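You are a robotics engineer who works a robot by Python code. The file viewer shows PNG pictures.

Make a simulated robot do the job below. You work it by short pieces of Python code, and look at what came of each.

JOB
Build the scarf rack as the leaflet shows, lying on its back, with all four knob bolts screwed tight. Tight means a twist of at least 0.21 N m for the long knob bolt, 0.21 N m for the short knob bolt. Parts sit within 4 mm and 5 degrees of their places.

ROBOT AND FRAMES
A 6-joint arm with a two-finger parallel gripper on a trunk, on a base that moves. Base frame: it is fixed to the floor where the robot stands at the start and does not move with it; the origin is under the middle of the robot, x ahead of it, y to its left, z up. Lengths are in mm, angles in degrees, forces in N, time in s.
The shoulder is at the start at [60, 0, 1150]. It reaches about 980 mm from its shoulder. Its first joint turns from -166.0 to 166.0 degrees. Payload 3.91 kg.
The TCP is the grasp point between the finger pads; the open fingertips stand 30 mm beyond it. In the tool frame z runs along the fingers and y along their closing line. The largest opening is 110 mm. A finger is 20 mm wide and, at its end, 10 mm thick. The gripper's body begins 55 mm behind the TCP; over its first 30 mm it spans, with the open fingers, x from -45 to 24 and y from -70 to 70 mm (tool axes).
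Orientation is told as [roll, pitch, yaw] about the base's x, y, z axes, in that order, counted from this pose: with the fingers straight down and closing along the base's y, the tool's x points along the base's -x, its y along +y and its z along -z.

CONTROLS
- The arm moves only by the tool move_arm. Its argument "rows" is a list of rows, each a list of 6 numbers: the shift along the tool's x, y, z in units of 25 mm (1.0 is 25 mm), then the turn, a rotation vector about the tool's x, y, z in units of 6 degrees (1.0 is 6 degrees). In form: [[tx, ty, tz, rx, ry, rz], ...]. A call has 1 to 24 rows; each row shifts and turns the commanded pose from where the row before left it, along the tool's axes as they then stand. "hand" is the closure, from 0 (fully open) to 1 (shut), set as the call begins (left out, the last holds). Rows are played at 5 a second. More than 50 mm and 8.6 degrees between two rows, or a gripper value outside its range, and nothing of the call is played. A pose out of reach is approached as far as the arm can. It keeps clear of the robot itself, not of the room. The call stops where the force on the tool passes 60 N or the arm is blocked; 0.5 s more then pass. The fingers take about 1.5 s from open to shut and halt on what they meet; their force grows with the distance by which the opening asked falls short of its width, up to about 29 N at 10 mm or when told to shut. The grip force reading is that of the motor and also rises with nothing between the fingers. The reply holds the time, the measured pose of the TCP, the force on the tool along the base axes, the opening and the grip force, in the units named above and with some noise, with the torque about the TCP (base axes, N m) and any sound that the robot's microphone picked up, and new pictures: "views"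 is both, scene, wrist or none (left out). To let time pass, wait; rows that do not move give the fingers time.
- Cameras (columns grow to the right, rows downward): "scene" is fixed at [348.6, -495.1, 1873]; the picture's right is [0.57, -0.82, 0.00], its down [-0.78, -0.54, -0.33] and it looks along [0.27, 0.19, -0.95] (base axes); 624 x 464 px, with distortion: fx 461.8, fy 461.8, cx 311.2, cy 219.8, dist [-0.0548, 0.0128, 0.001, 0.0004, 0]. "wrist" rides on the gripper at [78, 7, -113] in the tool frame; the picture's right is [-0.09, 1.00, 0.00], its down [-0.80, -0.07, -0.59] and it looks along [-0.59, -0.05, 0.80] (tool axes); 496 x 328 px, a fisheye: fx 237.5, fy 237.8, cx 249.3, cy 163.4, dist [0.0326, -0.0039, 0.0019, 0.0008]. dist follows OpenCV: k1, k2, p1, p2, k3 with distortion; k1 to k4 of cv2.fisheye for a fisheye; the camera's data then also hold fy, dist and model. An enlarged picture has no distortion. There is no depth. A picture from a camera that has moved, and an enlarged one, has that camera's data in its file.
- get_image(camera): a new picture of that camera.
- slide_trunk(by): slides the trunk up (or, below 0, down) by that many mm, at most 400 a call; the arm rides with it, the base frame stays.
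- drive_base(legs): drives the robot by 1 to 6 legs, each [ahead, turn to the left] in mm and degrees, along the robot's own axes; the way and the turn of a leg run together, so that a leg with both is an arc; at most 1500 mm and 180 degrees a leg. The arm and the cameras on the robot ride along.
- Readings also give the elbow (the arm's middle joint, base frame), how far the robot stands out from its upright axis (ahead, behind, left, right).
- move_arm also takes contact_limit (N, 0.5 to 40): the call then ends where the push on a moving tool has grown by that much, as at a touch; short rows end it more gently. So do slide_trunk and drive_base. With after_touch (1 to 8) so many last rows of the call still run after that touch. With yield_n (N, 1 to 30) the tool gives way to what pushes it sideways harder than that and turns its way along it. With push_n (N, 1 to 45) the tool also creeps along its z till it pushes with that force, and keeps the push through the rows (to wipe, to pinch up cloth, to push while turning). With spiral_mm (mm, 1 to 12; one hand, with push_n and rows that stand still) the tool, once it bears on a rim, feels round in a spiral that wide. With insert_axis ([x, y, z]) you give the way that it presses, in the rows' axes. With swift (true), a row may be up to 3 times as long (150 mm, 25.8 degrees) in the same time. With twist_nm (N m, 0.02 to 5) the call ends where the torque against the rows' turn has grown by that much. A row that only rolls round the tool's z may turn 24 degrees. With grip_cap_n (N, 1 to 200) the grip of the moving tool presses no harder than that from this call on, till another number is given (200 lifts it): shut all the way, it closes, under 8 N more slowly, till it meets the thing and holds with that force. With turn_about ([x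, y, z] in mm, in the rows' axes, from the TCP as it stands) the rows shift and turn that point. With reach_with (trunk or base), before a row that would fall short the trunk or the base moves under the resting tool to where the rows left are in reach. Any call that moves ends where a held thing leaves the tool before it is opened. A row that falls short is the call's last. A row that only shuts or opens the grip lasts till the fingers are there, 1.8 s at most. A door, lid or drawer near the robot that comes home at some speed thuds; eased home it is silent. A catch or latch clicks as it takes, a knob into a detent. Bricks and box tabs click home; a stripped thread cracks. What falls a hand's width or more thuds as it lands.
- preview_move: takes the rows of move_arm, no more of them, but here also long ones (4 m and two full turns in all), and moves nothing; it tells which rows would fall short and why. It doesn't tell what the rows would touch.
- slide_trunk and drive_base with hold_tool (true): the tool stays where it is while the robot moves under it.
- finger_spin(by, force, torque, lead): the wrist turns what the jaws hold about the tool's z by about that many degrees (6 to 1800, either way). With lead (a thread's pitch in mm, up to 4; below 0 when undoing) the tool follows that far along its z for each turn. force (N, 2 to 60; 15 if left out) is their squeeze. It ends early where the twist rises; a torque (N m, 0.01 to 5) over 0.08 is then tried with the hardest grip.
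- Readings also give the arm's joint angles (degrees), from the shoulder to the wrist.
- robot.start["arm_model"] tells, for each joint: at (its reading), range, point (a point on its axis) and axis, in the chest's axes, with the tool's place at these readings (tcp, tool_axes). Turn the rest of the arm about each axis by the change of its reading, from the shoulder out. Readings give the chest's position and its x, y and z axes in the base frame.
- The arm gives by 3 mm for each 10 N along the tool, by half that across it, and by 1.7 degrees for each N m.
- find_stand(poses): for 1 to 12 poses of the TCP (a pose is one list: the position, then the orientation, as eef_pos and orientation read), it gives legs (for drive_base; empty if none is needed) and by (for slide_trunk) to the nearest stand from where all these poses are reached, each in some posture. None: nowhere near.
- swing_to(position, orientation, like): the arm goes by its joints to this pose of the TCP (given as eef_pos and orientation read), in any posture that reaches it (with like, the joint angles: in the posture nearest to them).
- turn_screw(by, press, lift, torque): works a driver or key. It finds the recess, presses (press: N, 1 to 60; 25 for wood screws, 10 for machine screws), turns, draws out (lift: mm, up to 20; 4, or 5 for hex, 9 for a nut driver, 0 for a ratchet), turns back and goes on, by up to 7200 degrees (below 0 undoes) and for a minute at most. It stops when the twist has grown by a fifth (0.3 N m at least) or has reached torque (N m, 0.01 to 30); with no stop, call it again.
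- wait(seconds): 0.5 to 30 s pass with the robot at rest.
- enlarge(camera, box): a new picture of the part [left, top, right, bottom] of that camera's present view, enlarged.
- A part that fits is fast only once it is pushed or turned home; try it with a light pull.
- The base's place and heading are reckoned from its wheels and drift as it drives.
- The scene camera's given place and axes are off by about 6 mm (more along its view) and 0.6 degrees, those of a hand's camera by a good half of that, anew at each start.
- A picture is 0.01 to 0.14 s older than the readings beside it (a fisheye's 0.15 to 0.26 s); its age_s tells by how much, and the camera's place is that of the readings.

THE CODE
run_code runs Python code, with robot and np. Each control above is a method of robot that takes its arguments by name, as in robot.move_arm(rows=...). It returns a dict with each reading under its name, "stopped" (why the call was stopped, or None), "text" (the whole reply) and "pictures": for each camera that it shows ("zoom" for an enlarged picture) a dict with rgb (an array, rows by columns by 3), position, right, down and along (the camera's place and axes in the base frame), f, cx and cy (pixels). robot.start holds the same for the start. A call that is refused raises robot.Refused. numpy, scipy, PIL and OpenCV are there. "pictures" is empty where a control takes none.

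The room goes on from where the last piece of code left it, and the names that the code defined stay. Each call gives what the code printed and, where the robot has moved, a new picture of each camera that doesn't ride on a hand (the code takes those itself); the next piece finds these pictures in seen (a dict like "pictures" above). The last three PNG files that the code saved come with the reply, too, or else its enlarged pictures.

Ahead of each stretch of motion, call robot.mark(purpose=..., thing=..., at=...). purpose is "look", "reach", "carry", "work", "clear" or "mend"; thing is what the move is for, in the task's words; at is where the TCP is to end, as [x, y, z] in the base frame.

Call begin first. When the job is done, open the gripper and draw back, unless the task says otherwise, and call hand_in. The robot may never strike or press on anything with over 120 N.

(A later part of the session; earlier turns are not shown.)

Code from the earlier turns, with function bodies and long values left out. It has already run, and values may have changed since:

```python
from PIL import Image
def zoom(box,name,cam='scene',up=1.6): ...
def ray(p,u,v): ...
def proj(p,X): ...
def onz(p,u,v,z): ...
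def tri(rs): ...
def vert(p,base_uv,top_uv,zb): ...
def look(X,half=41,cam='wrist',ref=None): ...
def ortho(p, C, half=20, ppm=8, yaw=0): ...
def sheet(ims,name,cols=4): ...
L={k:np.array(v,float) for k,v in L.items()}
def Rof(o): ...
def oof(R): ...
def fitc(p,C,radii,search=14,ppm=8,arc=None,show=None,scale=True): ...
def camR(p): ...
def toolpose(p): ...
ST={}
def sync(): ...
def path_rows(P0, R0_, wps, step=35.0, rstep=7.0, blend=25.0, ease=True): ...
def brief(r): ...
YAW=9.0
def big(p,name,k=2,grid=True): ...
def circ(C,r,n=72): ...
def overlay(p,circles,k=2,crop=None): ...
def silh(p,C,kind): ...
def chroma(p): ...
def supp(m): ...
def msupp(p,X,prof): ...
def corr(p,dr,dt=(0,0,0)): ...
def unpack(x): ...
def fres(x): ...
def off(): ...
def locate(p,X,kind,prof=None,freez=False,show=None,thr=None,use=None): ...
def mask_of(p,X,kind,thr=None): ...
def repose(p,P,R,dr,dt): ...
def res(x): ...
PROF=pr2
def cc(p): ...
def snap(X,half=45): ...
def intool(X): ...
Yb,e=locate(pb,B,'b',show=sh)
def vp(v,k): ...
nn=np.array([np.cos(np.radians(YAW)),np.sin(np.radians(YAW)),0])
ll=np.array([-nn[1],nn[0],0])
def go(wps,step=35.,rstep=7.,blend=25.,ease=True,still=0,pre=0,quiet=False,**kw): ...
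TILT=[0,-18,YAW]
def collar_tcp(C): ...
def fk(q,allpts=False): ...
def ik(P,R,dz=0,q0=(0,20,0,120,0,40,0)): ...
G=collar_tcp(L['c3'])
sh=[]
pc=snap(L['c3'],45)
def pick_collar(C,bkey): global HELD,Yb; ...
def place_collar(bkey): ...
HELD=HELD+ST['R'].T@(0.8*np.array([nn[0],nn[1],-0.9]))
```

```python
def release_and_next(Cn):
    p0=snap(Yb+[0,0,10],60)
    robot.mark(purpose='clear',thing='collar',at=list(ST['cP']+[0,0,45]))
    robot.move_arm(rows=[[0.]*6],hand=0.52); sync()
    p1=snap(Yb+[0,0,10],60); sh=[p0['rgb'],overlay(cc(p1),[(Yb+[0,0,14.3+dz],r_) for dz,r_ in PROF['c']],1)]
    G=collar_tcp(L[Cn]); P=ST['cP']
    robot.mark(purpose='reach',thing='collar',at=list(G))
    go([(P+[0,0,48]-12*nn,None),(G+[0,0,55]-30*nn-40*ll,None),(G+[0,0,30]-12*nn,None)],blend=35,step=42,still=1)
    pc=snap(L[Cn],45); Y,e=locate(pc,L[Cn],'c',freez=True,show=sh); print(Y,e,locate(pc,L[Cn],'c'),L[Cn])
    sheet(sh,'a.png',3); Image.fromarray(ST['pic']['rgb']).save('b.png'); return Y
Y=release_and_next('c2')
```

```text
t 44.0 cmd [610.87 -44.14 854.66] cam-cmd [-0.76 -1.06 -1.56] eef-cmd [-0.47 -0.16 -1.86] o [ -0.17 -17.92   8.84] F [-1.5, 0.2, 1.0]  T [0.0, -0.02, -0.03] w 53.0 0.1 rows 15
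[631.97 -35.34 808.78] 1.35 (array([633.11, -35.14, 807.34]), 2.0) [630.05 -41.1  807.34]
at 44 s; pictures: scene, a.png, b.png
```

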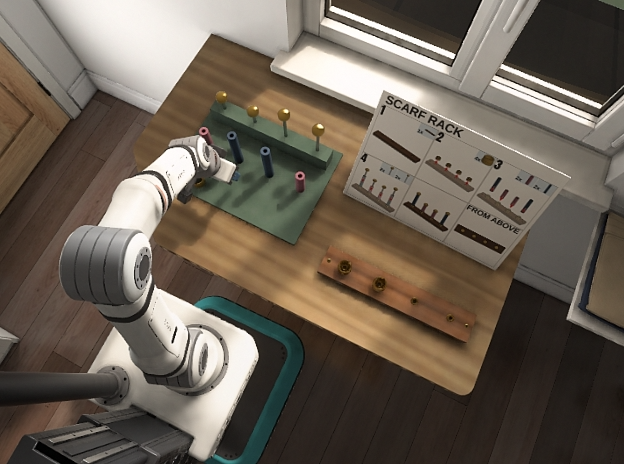

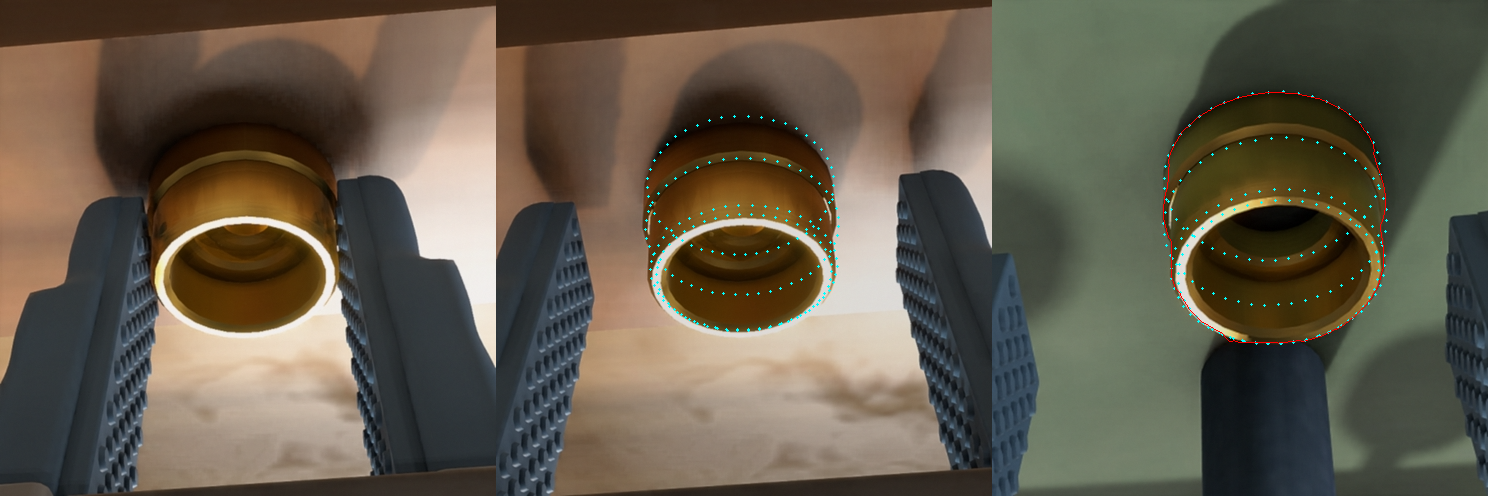

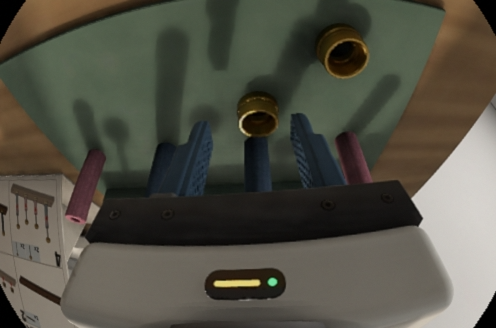

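```python
r=robot.wait(seconds=0.5); print(sync(),r['eef_pos'],ST['cP'])
pc=snap(L['c2'],45); Y,e=locate(pc,L['c2'],'c',freez=True); print(Y,e,locate(pc,L['c2'],'c'),L['c2'])
print(locate(snap(L['c1'],45),L['c1'],'c'),L['c1'])
```

```text
(array([609.9 , -44.99, 852.72]), array([ -0.14, -17.93,   8.98])) [610.7, -44.8, 852.9] [610.87 -44.14 854.66]
[631.5  -37.58 809.56] 1.22 (array([633.26, -37.32, 807.34]), 2.51) [630.05 -41.1  807.34]
(array([569.3 ,  13.39, 807.34]), 2.04) [566.83   8.96 807.34]
at 45 s; pictures: scene, 131_zoom.png, 132_zoom.png
```

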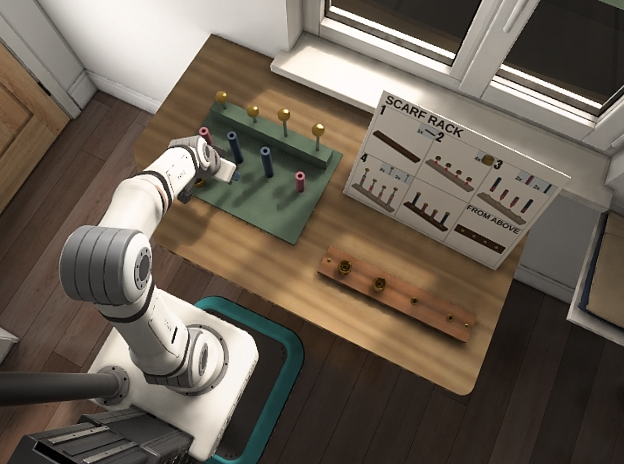

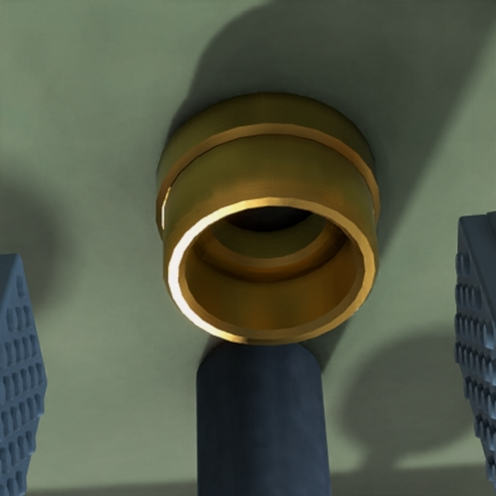

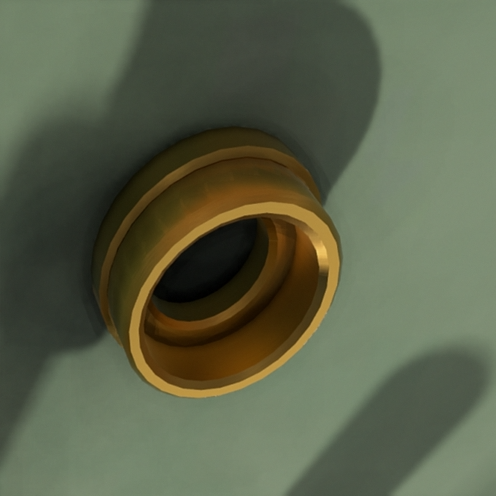

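```python
def pick_collar(C,bkey):
    global HELD,Yb
    G=collar_tcp(C); robot.mark(purpose='reach',thing='collar',at=list(G))
    go([(G,None)],step=20)
    r=robot.move_arm(rows=[[0.]*6],hand=1.0); print('grip',r['grip_width'],r['gripper_force'],r['contact_force']); sync()
    sh=[]; Y,e=locate(snap(C,50),C,'c',freez=True,show=sh,thr=0.16); HELD=intool(Y); print('held',Y,e,HELD)
    assert 28<r['grip_width']<33 and np.linalg.norm(Y-C)<4
    B=L[bkey]; T=B+[0,0,20.4+42]-ST['R']@HELD
    robot.mark(purpose='carry',thing='collar',at=list(T-[0,0,48]))
    P=ST['cP']; up=np.r_[(P-20*nn*(P@nn>590))[:2],T[2]]
    go([(up,None),(T,None)],blend=35,step=45,still=3)
    pb=snap(B,41); Yb,e=locate(pb,B,'b',show=sh); print('boss',Yb,e,'was',B,locate(pb,B,'b',freez=True))
    Xh=ST['cP']+ST['R']@HELD; ph=snap(Xh,60); sh.append(overlay(cc(ph),[(Xh+[0,0,dz],r_) for dz,r_ in PROF['c']],1))
    sheet(sh,'a.png',3)
L['c1']=np.array([568.5,12.5,808.5])
for k in ['b3','b4']: L[k][2]=805.7
pick_collar(np.array([631.7,-37.6,809.2]),'b3')
```

```text
t 45.5 cmd [624.37 -38.76 826.53] cam-cmd [-1.11 -0.52 -1.7 ] eef-cmd [ 1.43 -1.74 -0.33] o [  0.03 -17.94   8.96] F [0.2, -0.2, -0.3]  T [-0.01, -0.01, 0.02] w 53.0 0.1 rows 3
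grip 31.0 29.1 [-0.6, -0.3, 2.8]
held [631.55 -37.89 808.15] 1.55 [-1.22 -0.22 19.71]
t 50.3 cmd [ 607.01 -600.32  886.48] cam-cmd [-1.34 -2.85  0.17] eef-cmd [ 1.49 -0.88 -1.78] o [ -0.06 -18.     9.  ] F [-0.4, 0.6, -0.4] [0.35, -0.03, -0.69] T [-0.01, 0.0, 0.05] w 31.0 29.0 rows 19
boss [ 614.97 -597.46  805.7 ] 2.24 was [ 614.18 -599.45  805.7 ] (array([ 611.9 , -597.81,  810.08]), 1.42)
at 50 s; pictures: scene, a.png
```

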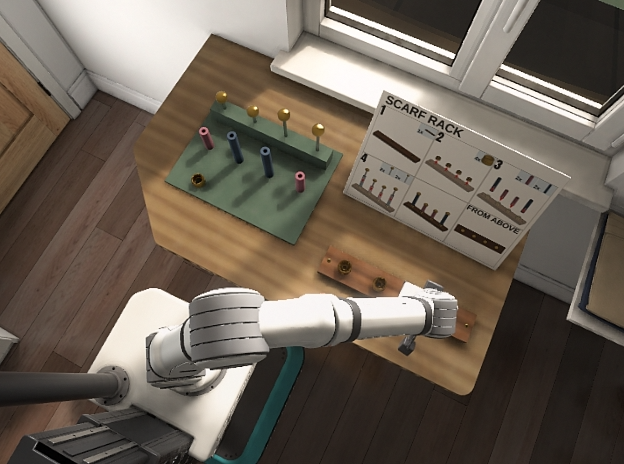

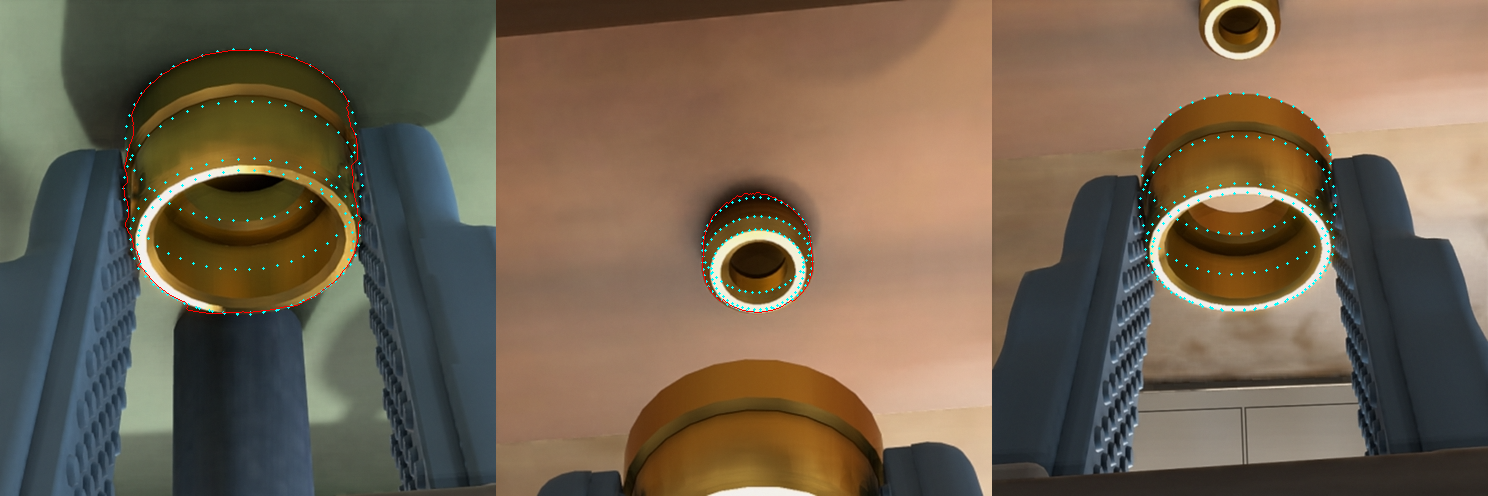

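```python
gap=place_collar('b3')
def release_and_next(Cn):
    p0=snap(Yb+[0,0,10],60)
    robot.mark(purpose='clear',thing='collar',at=list(ST['cP']+[0,0,45]))
    robot.move_arm(rows=[[0.]*6],hand=0.52); sync()
    p1=snap(Yb+[0,0,10],60); sh=[p0['rgb'],overlay(cc(p1),[(Yb+[0,0,14.3+dz],r_) for dz,r_ in PROF['c']],1)]
    G=collar_tcp(L[Cn]); P=ST['cP']
    robot.mark(purpose='reach',thing='collar',at=list(G))
    go([(P+[0,0,48]-12*nn,None),(G+[0,0,55]-15*nn-40*ll,None),(G+[0,0,30]-10*nn,None)],blend=35,step=45,still=3)
    pc=snap(L[Cn],45); Y,e=locate(pc,L[Cn],'c',freez=True,show=sh); print(Y,e,locate(pc,L[Cn],'c'),L[Cn])
    sheet(sh,'a.png',3); return Y
if abs(gap)<2.5: Y=release_and_next('c1')
```

```text
t 51.3 cmd [ 607.77 -598.35  849.36] cam-cmd [-1.49 -1.29 -0.51] eef-cmd [ 1.63 -0.35 -1.46] o [ -0.13 -18.06   8.97] F [0.7, 0.4, -0.4]  T [-0.01, 0.01, 0.03] w 31.0 29.0 rows 3
t 52.7 cmd [ 607.77 -598.35  842.57] cam-cmd [-0.85 -1.15 -0.51] eef-cmd [-0.27 -1.05 -0.27] o [ -0.   -17.96   8.92] F [0.3, -0.2, -0.3]  T [-0.04, 0.04, -0.01] w 31.0 29.2 rows 6
   STOP stopped in row 5: the force on the tool changed by as much as was asked; the commanded pose now lies on the row's line, as far along as the tool got
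expected [ 607.77 -598.35  838.36] gap 4.208190642836485
at 53 s; pictures: scene, a.png
```

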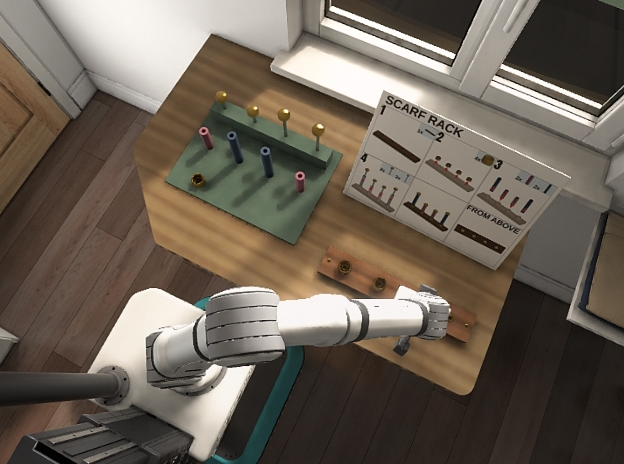

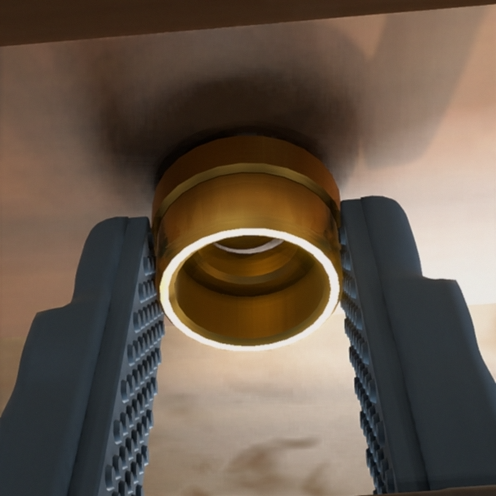

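```python
Xh=ST['cP']+ST['R']@HELD
p=snap(Xh-[0,0,5],41); q=cc(p)
im=overlay(q,[(Yb,6.95),(Yb,5.3),(Xh,14.5),(Xh,13.0),(Xh-[0,0,20.4],16.67)],2); Image.fromarray(im).save('a.png')
print(Xh,Yb)
# boss ring in the earlier picture
```

```text
[ 614.96 -597.45  824.2 ] [ 614.97 -597.46  805.7 ]
at 53 s; pictures: a.png
```

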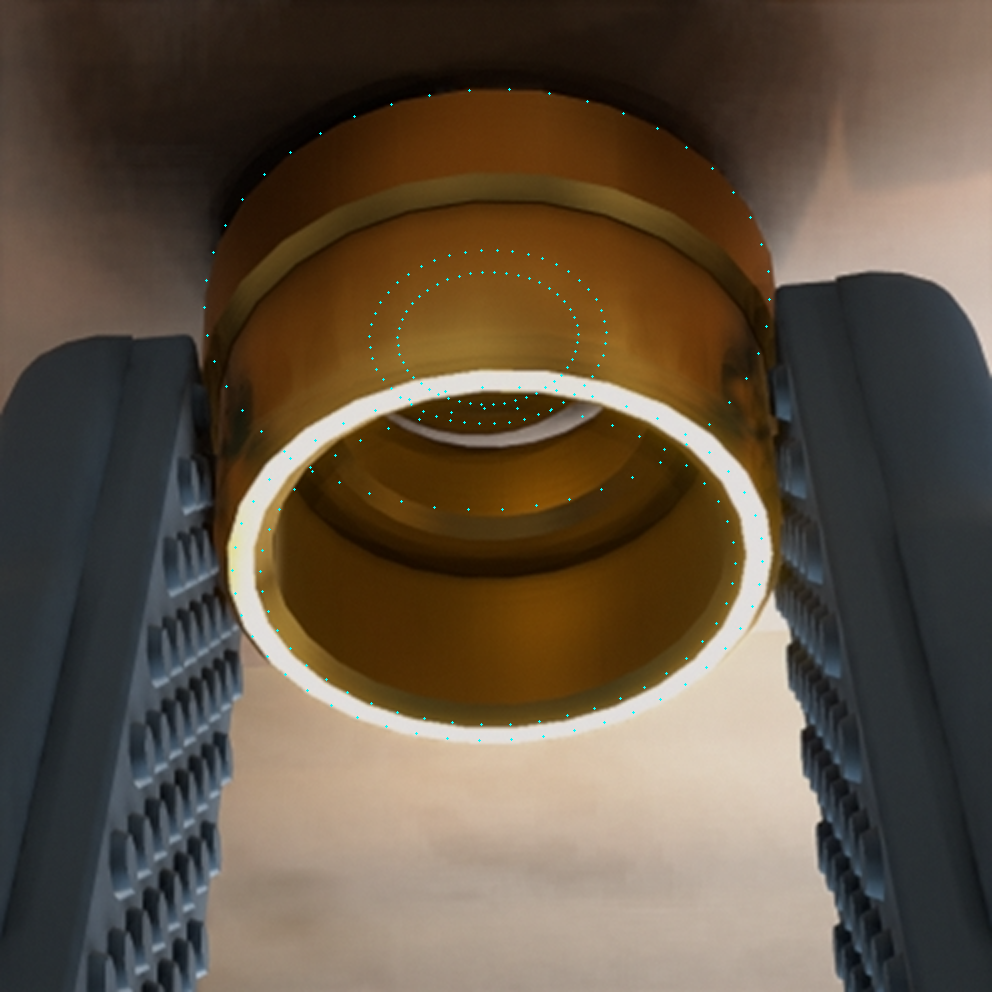

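```python
P=ST['cP'].copy()
robot.mark(purpose='carry',thing='collar',at=list(P-1.1*nn+[0,0,-4]))
r=go([(P-1.1*nn+[0,0,-1],None),(P-1.1*nn+[0,0,-8],None)],step=1.5,blend=0.1,ease=False,contact_limit=6)
ST['cP'][:2]=(P-1.1*nn)[:2]
Xh=ST['cP']+ST['R']@HELD
p=snap(Xh-[0,0,5],41); big(p,'a.png'); print(Xh)
```

```text
t 54.2 cmd [ 607.54 -598.39  840.94] cam-cmd [-2.76 -1.25 -0.25] eef-cmd [ 0.26 -1.11 -1.74] o [ -0.29 -18.17   8.91] F [0.6, 0.0, 1.4]  T [-0.03, 0.04, 0.04] w 30.4 28.7 rows 6
   STOP stopped in row 5: the force on the tool changed by as much as was asked; the commanded pose now lies on the row's line, as far along as the tool got
[ 613.95 -597.71  822.6 ]
at 54 s; pictures: scene, a.png
```

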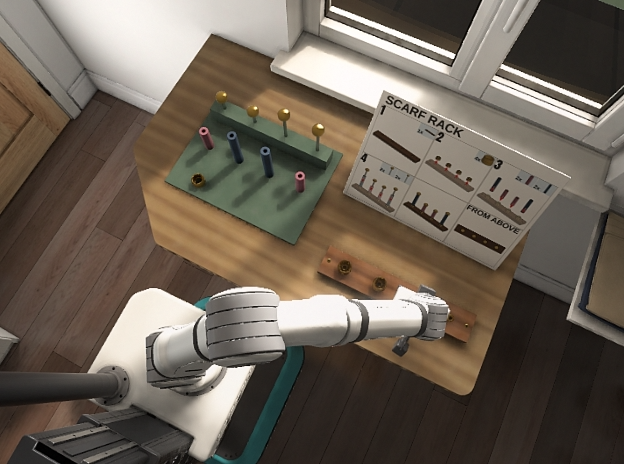

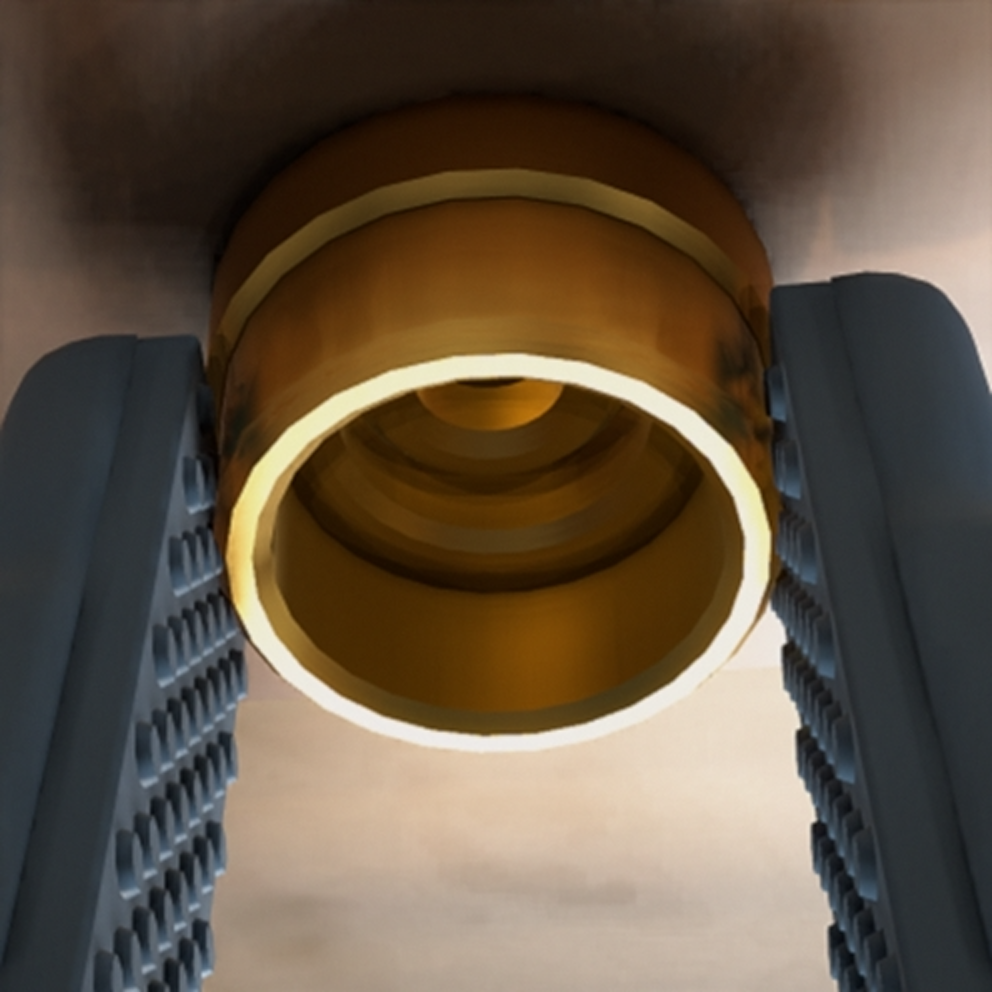

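```python
robot.mark(purpose='clear',thing='collar',at=list(ST['cP']+[0,0,45]))
r=robot.move_arm(rows=[[0.]*6]*2,hand=0.52); sync()
p=snap(Xh-[0,0,5],41); q=cc(p)
C=np.r_[Xh[:2],821.3]
im=overlay(q,[(C,14.5),(C,13.0),(C-[0,0,20.4],16.67)],2); Image.fromarray(im).save('a.png')
big(snap(L['b2']+[0,0,8],41),'b.png',1)
```

```text
at 55 s; pictures: scene, a.png, b.png
```

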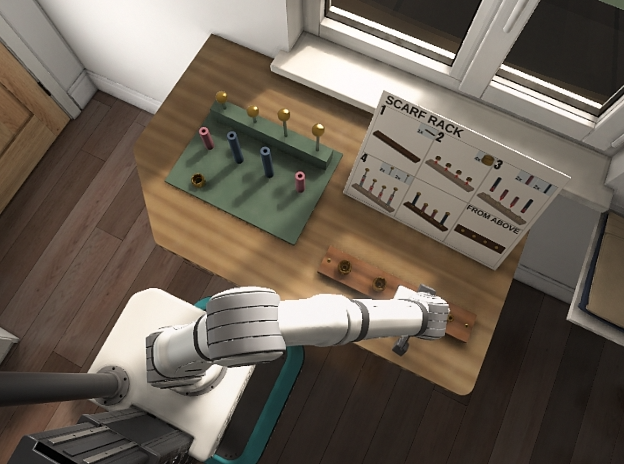

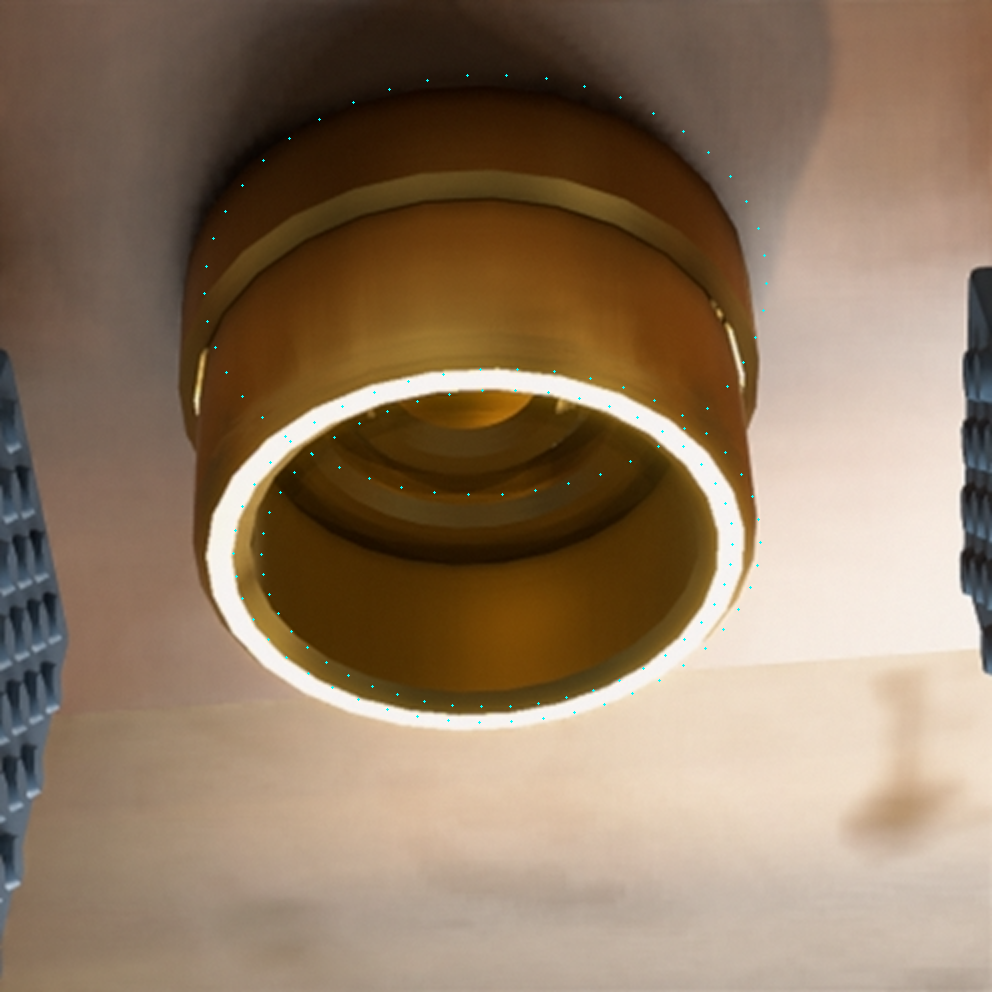

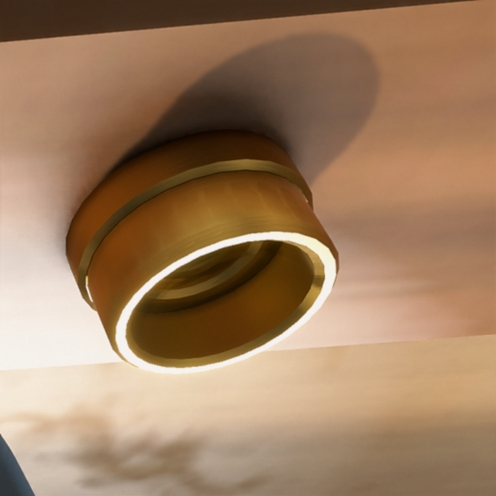

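```python
L['b3']=np.array([614.0,-598.6,807.2])
UP=[0,0,YAW]
def collar_tcp(C): return np.array(C)+[0,0,18.]
G=collar_tcp(L['c1']); P=ST['cP']
robot.mark(purpose='reach',thing='collar',at=list(G))
go([(P+[0,0,48]-12*nn,None),(G+[0,0,60]-40*ll,UP),(G+[0,0,30],None)],blend=35,step=45,still=3)
sh=[];pc=snap(L['c1'],45); Y,e=locate(pc,L['c1'],'c',freez=True,show=sh); print(Y,e,locate(pc,L['c1'],'c'),L['c1'])
sh.append(ST['pic']['rgb']); sheet(sh,'a.png')
```

```text
t 59.2 cmd [568.5  12.5 856.5] cam-cmd [-0.57 -3.09 -0.85] eef-cmd [ 0.7 -1.1 -2. ] o [-0.02 -0.25  8.99] F [-0.6, -0.3, 0.0] [0.12, 0.03, -0.25] T [-0.02, 0.02, 0.02] w 52.6 0.1 rows 20
[567.76  13.49 809.36] 0.66 (array([568.14,  13.53, 808.5 ]), 0.89) [568.5  12.5 808.5]
at 59 s; pictures: scene, a.png
```

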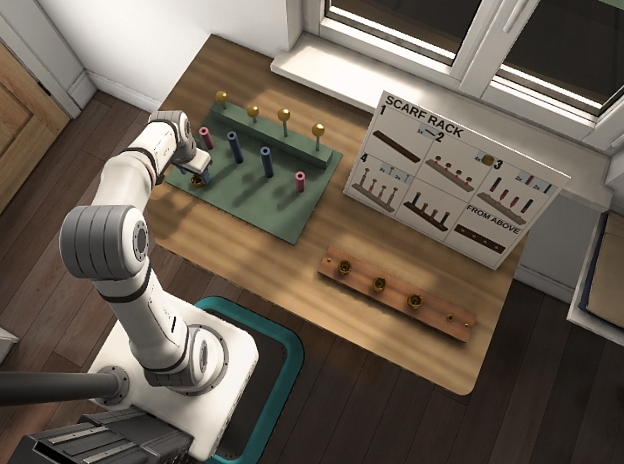

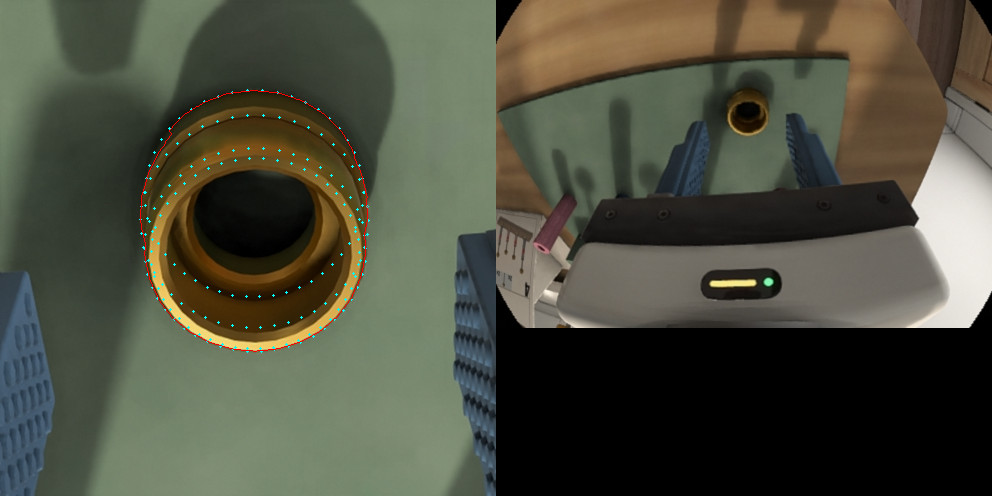

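```python
C=Y.copy(); G=collar_tcp(C); robot.mark(purpose='reach',thing='collar',at=list(G))
go([(G,None)],step=20)
r=robot.move_arm(rows=[[0.]*6],hand=1.0); print('grip',r['grip_width'],r['gripper_force'],r['contact_force']); sync()
sh=[]; Y,e=locate(snap(C,50),C,'c',freez=True,show=sh,thr=0.16); HELD=intool(Y); print('held',Y,e,HELD)
assert 28<r['grip_width']<33 and np.linalg.norm(Y-C)<4
L['b4']=np.array([627.3,-687.0,807.0]); B=L['b4']; T=B+[0,0,20.4+66]-ST['R']@HELD
robot.mark(purpose='carry',thing='collar',at=list(T-[0,0,72]))
P=ST['cP']
go([(P+[0,0,55],None),(T,None)],blend=35,step=45,still=3)
pb=snap(B,41); Yb,e=locate(pb,B,'b',show=sh); print('boss',Yb,e,'was',B,locate(pb,B,'b',freez=True))
Xh=ST['cP']+ST['R']@HELD; ph=snap(Xh,60); sh.append(overlay(cc(ph),[(Xh+[0,0,dz],r_) for dz,r_ in PROF['c']],1))
sheet(sh,'a.png',3)
```

```text
t 60.3 cmd [567.76  13.49 827.36] cam-cmd [-1.52 -0.54 -0.6 ] eef-cmd [-0.06 -2.89 -1.66] o [ 0.03 -0.26  9.02] F [-0.5, 0.0, 0.2]  T [-0.02, -0.03, 0.0] w 52.6 0.0 rows 3
grip 31.0 28.8 [-0.1, 0.4, -0.2]
held [568.34  13.5  808.94] 1.36 [-0.49 -0.09 18.42]
t 65.9 cmd [ 626.72 -687.01  911.81] cam-cmd [-1.04 -2.58 -1.56] eef-cmd [ 2.28 -1.49 -2.11] o [ 0.08 -0.19  9.07] F [0.3, 0.7, -0.4] [0.26, -0.01, -0.64] T [-0.01, -0.03, -0.02] w 31.0 28.9 rows 22
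boss [ 627.66 -686.44  807.  ] 0.99 was [ 627.3 -687.   807. ] (array([ 626.54, -686.57,  810.06]), 0.77)
at 66 s; pictures: scene, a.png
```

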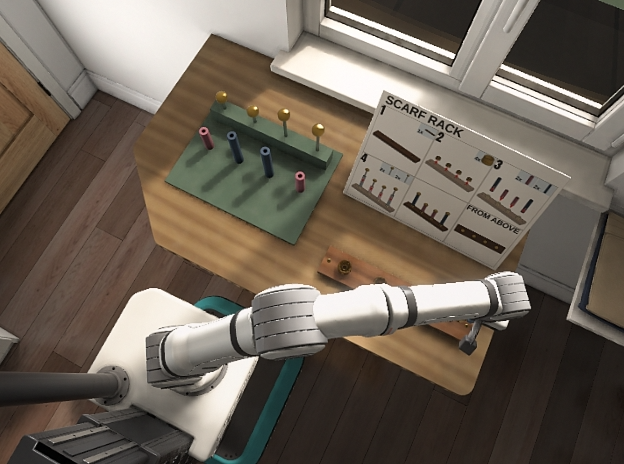

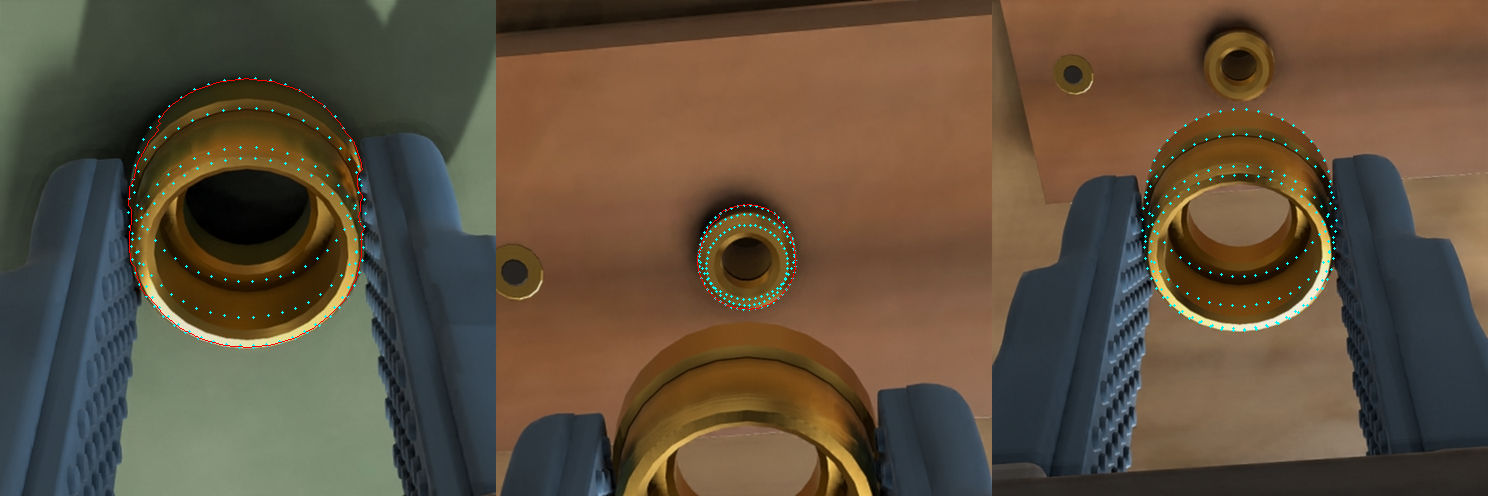

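```python
gap=place_collar('b4')
```

```text
t 67.2 cmd [ 627.11 -686.46  850.71] cam-cmd [ 2.05 -2.44 -1.09] eef-cmd [ 3.69 -0.04 -0.41] o [ 0.01 -0.16  8.95] F [-0.5, 0.8, -0.1]  T [0.0, 0.03, -0.01] w 31.0 29.7 rows 4
t 69.1 cmd [ 627.11 -686.46  838.57] cam-cmd [-0.3  -0.98 -1.09] eef-cmd [1.99 0.26 0.13] o [-0.1  -0.27  8.91] F [-0.2, -0.1, 0.8]  T [-0.01, 0.01, 0.03] w 31.0 29.4 rows 6
   STOP stopped in row 6: the force on the tool changed by as much as was asked; the commanded pose now lies on the row's line, as far along as the tool got
expected [ 627.11 -686.46  839.71] gap -1.1402065714597711
at 69 s; pictures: scene, a.png
```

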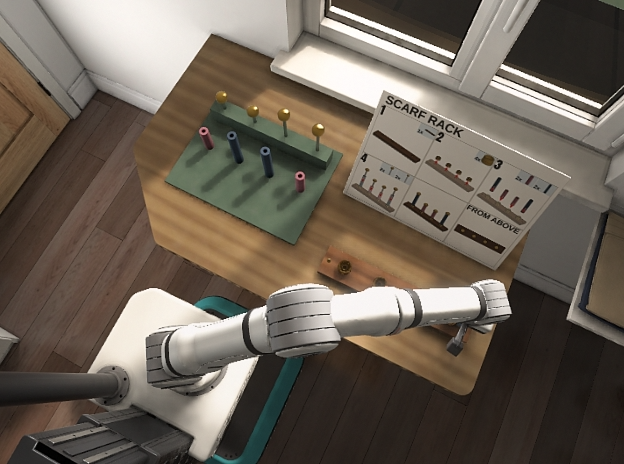

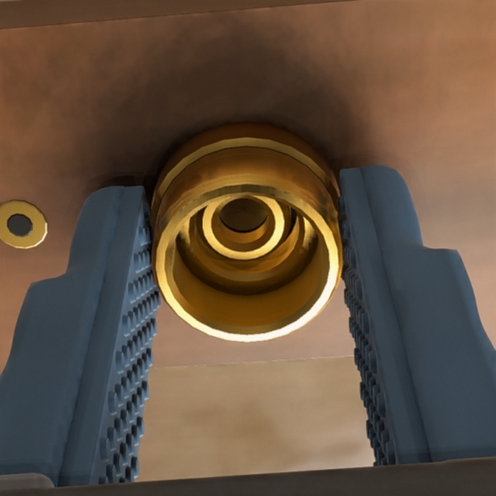

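```python
robot.mark(purpose='clear',thing='collar',at=list(ST['cP']+[0,0,45]))
robot.move_arm(rows=[[0.]*6],hand=0.56); sync()
for k in ['t1','t2','t3','t4']: L[k]=L[k]+[1.2,2.0,1.3]
P=ST['cP']; G=L['t3']+[0,0,-5]
robot.mark(purpose='reach',thing='long blue tube',at=list(G))
go([(P+[0,0,60],None),(G+[0,0,62]-50*ll-10*nn,None),(G+[0,0,50],None)],blend=35,step=45,still=3)
PROF['blue']=[(0,10.5),(-1,11.5),(-129,11.5)]; PROF['pink']=[(0,10.5),(-1,11.5),(-79.5,11.5)]
sh=[]; p=snap(L['t3']+[0,0,-45],70); print(locate(p,L['t3'],'blue',show=sh),locate(p,L['t3'],'blue',freez=True,show=sh),L['t3'])
sh.append(ST['pic']['rgb']); sheet(sh,'a.png',3)
```

```text
t 73.7 cmd [ 689.1  -124.16  961.97] cam-cmd [-1.74 -0.25  1.02] eef-cmd [-0.9   0.66  1.13] o [ 0.02 -0.07  8.95] F [-0.3, 0.0, 0.3] [-0.01, 0.29, -0.14] T [0.04, 0.0, -0.01] w 48.2 0.1 rows 19
(array([ 688.82, -125.5 ,  916.97]), 0.89) (array([ 689.64, -125.44,  915.11]), 0.39) [ 689.1  -124.16  916.97]
at 74 s; pictures: scene, a.png
```

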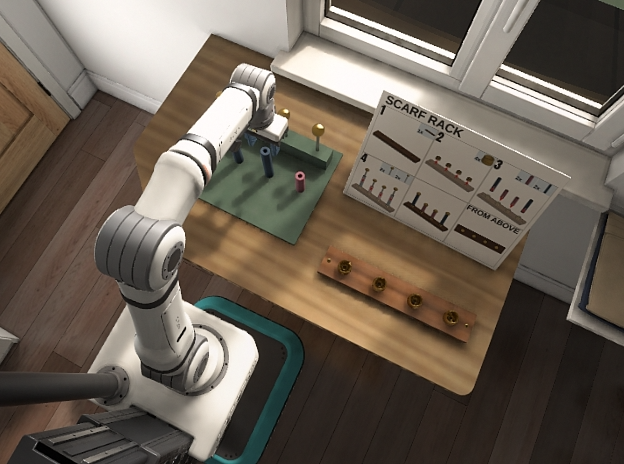

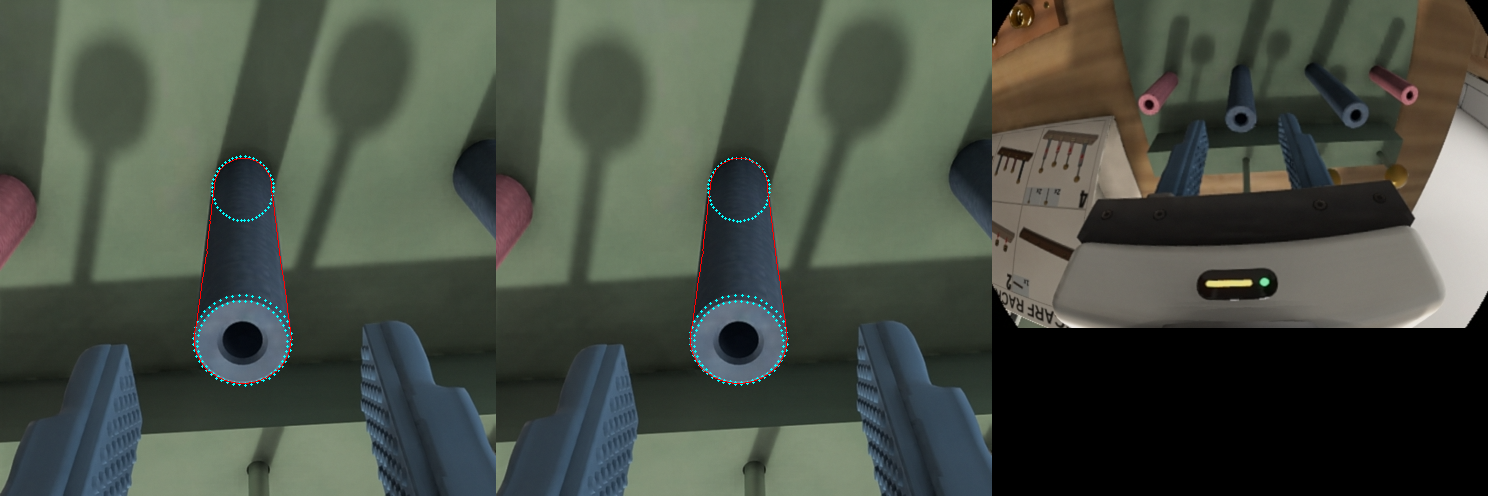

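```python
C,_=locate(p,L['t3'],'blue',freez=True)
for k,kind in [('t4','pink'),('t2','blue'),('t1','pink')]:
    pp=snap(L[k]+[0,0,-35],60); Yk,e=locate(pp,L[k],kind,freez=True); print(k,Yk,e,L[k])
    if e<1.2: L[k]=Yk
G=C+[0,0,-3]
robot.mark(purpose='reach',thing='long blue tube',at=list(G))
go([(G,None)],step=25)
r=robot.move_arm(rows=[[0.]*6]*2,hand=1.0); print('grip',r['grip_width'],r['gripper_force'],r['contact_force']); sync()
def tube_over(C,ln):
    p=snap(C+[0,0,-ln*0.35],70); return overlay(cc(p),[(C,10.5),(C-[0,0,ln],11.5)],2)
Image.fromarray(tube_over(C,129)).save('a.png'); print(intool(C))
```

```text
t4 [ 701.75 -215.48  864.17] 0.4 [ 701.33 -213.24  867.64]
t2 [677.62 -35.66 914.66] 0.22 [676.87 -35.09 916.97]
t1 [666.    55.5  862.31] 0.28 [664.47  52.83 867.64]
t 75.0 cmd [ 689.64 -125.44  912.11] cam-cmd [-1.08 -0.08 -1.04] eef-cmd [-0.34  0.04  0.39] o [0.2  0.01 9.01] F [-0.4, -0.6, -0.8]  T [0.01, 0.01, 0.0] w 48.2 0.1 rows 4
grip 23.0 29.0 [-0.3, 0.9, 0.0]
[ 0.    0.01 -3.  ]
at 76 s; pictures: scene, a.png
```

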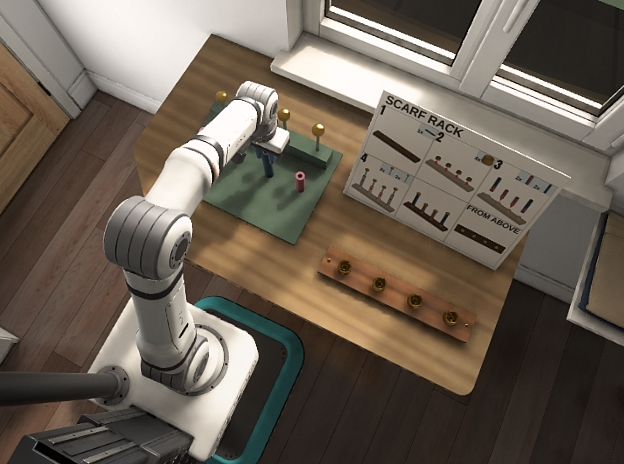

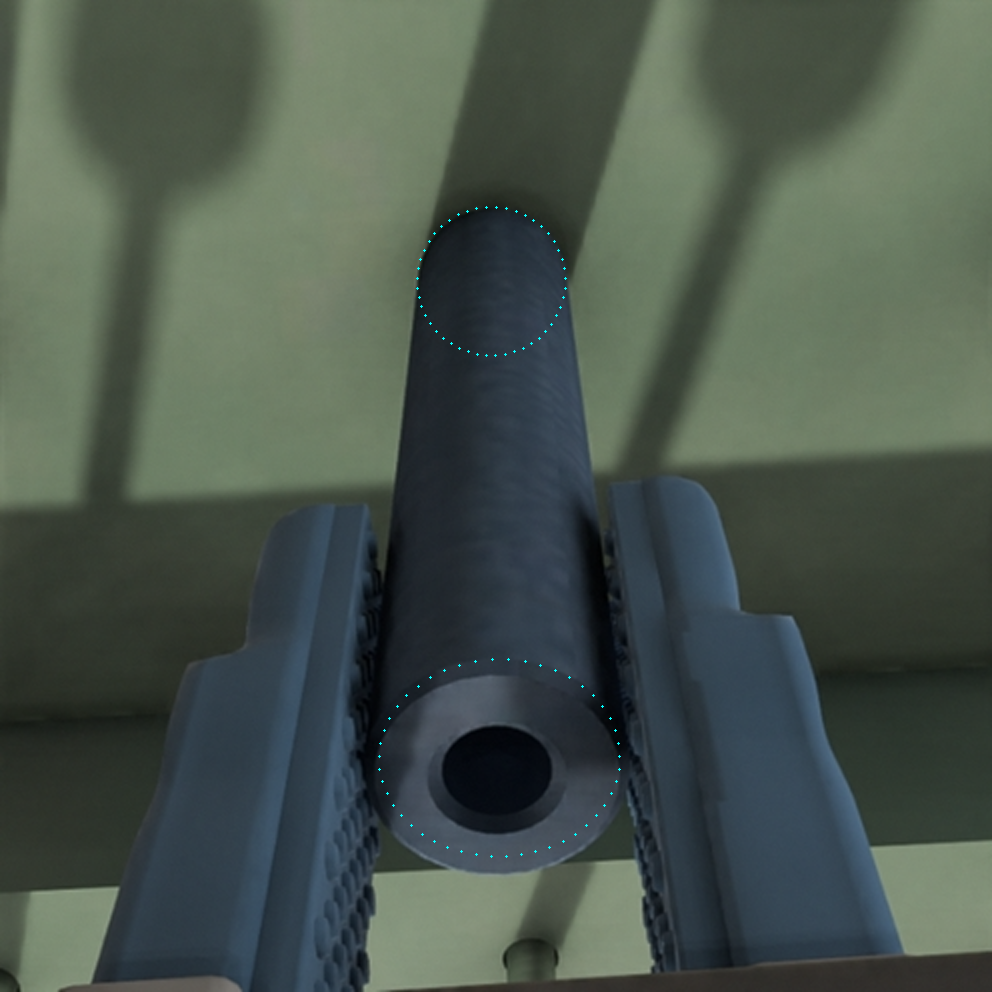

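```python
ZC=821.0
def carry_tube(bkey,ln,via,name):
    B=L[bkey]; T=np.r_[B[:2],ZC+9]-ST['R']@HB
    robot.mark(purpose='carry',thing=name,at=list(T-[0,0,22]))
    go(via+[(T+[0,0,22]+20*ll,None),(T,None)],blend=25,step=42,still=3)
    Xb=ST['cP']+ST['R']@HB; Cc=np.r_[B[:2],ZC]
    p=snap(Cc,41); ST['pz']=p
    Image.fromarray(overlay(cc(p),[(Xb+[0,0,1],11.5),(Cc,14.5),(Cc-[0,0,20.4],16.67)],2)).save('a.png')
HB=intool(C-[0,0,129.5]); print(HB)
P=ST['cP']
carry_tube('b4',129,[(P+[0,0,35],None),(np.array([635,-205,980.]),None)],'long blue tube')
```

```text
[ -0.06  -0.4  126.5 ]
t 80.2 cmd [ 627.66 -686.44  956.5 ] cam-cmd [-1.06 -0.73 -0.96] eef-cmd [ 0.84 -0.06 -1.6 ] o [ 0.17 -0.12  9.05] F [-0.3, 0.5, -0.1] [-0.05, -0.12, -0.41] T [-0.01, -0.02, 0.0] w 23.0 29.2 rows 20
at 80 s; pictures: scene, a.png
```

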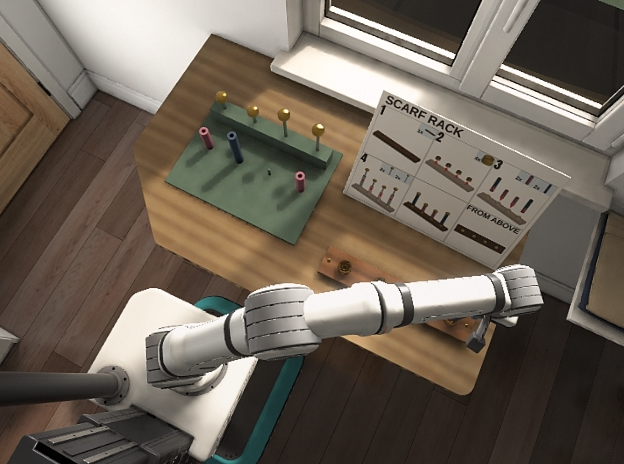

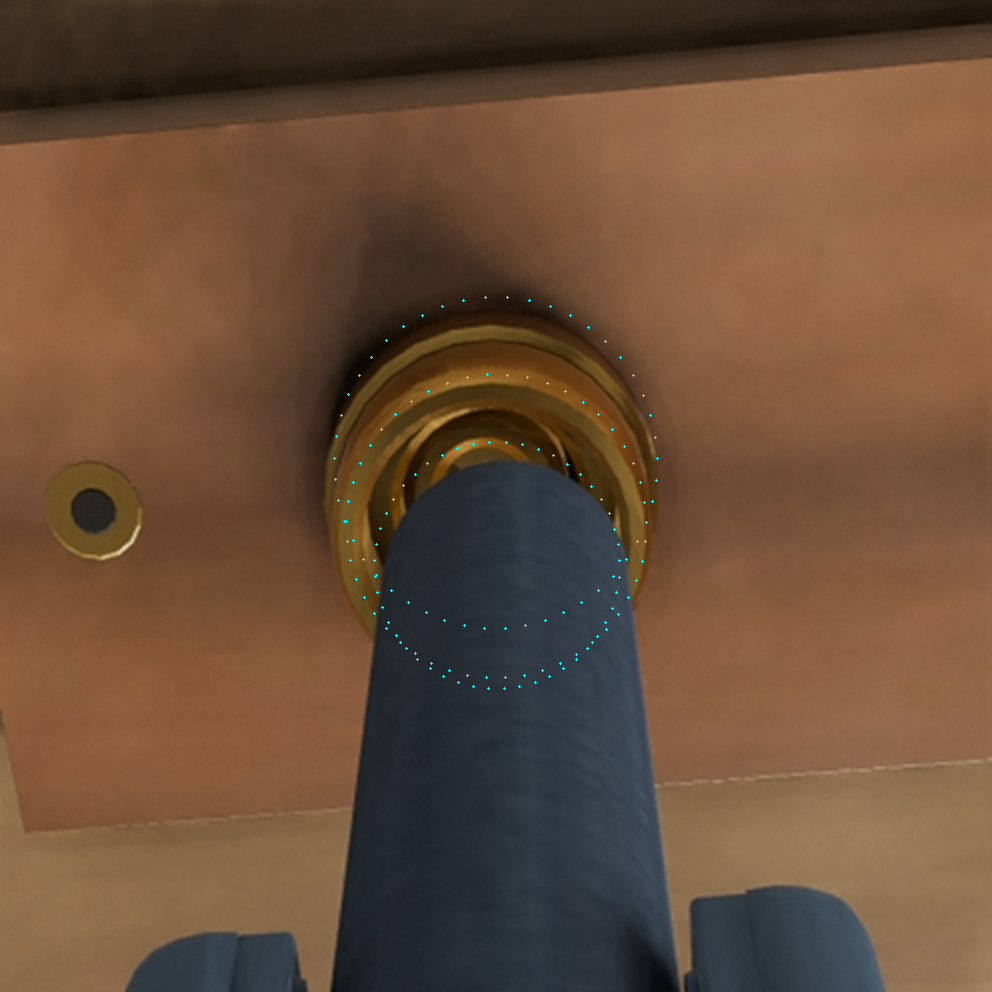

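```python
def seat_tube(dn,dl,name):
    P=ST['cP']+dn*nn+dl*ll
    robot.mark(purpose='carry',thing=name,at=list(P-[0,0,22]))
    go([(P+[0,0,-5],None)],step=5,ease=False)
    r=go([(P+[0,0,-28],None)],step=3.5,ease=False,contact_limit=5)
    zb=(ST['cP']+ST['R']@HB)[2]; print('tube bottom z',zb,'depth',ZC-zb)
    big(snap(np.r_[ST['cP'][:2],ZC],41),'a.png'); return ZC-zb
d=seat_tube(-0.7,-1.4,'long blue tube')
```

```text
t 80.9 cmd [ 627.19 -687.93  951.5 ] cam-cmd [ 0.37 -0.99 -0.39] eef-cmd [0.51 0.53 0.6 ] o [ 0.2  -0.1   9.05] F [-0.2, -0.4, -1.1]  T [-0.03, 0.01, -0.04] w 23.0 29.0 rows 2
t 82.5 cmd [ 627.19 -687.93  928.5 ] cam-cmd [-0.36 -0.46  2.44] eef-cmd [ 0.71 -0.17  3.7 ] o [0.2  0.03 8.95] F [0.0, 1.1, 1.7]  T [0.07, 0.1, -0.02] w 23.0 29.3 rows 7
tube bottom z 802.0000081106786 depth 18.99999188932145
at 83 s; pictures: scene, a.png
```

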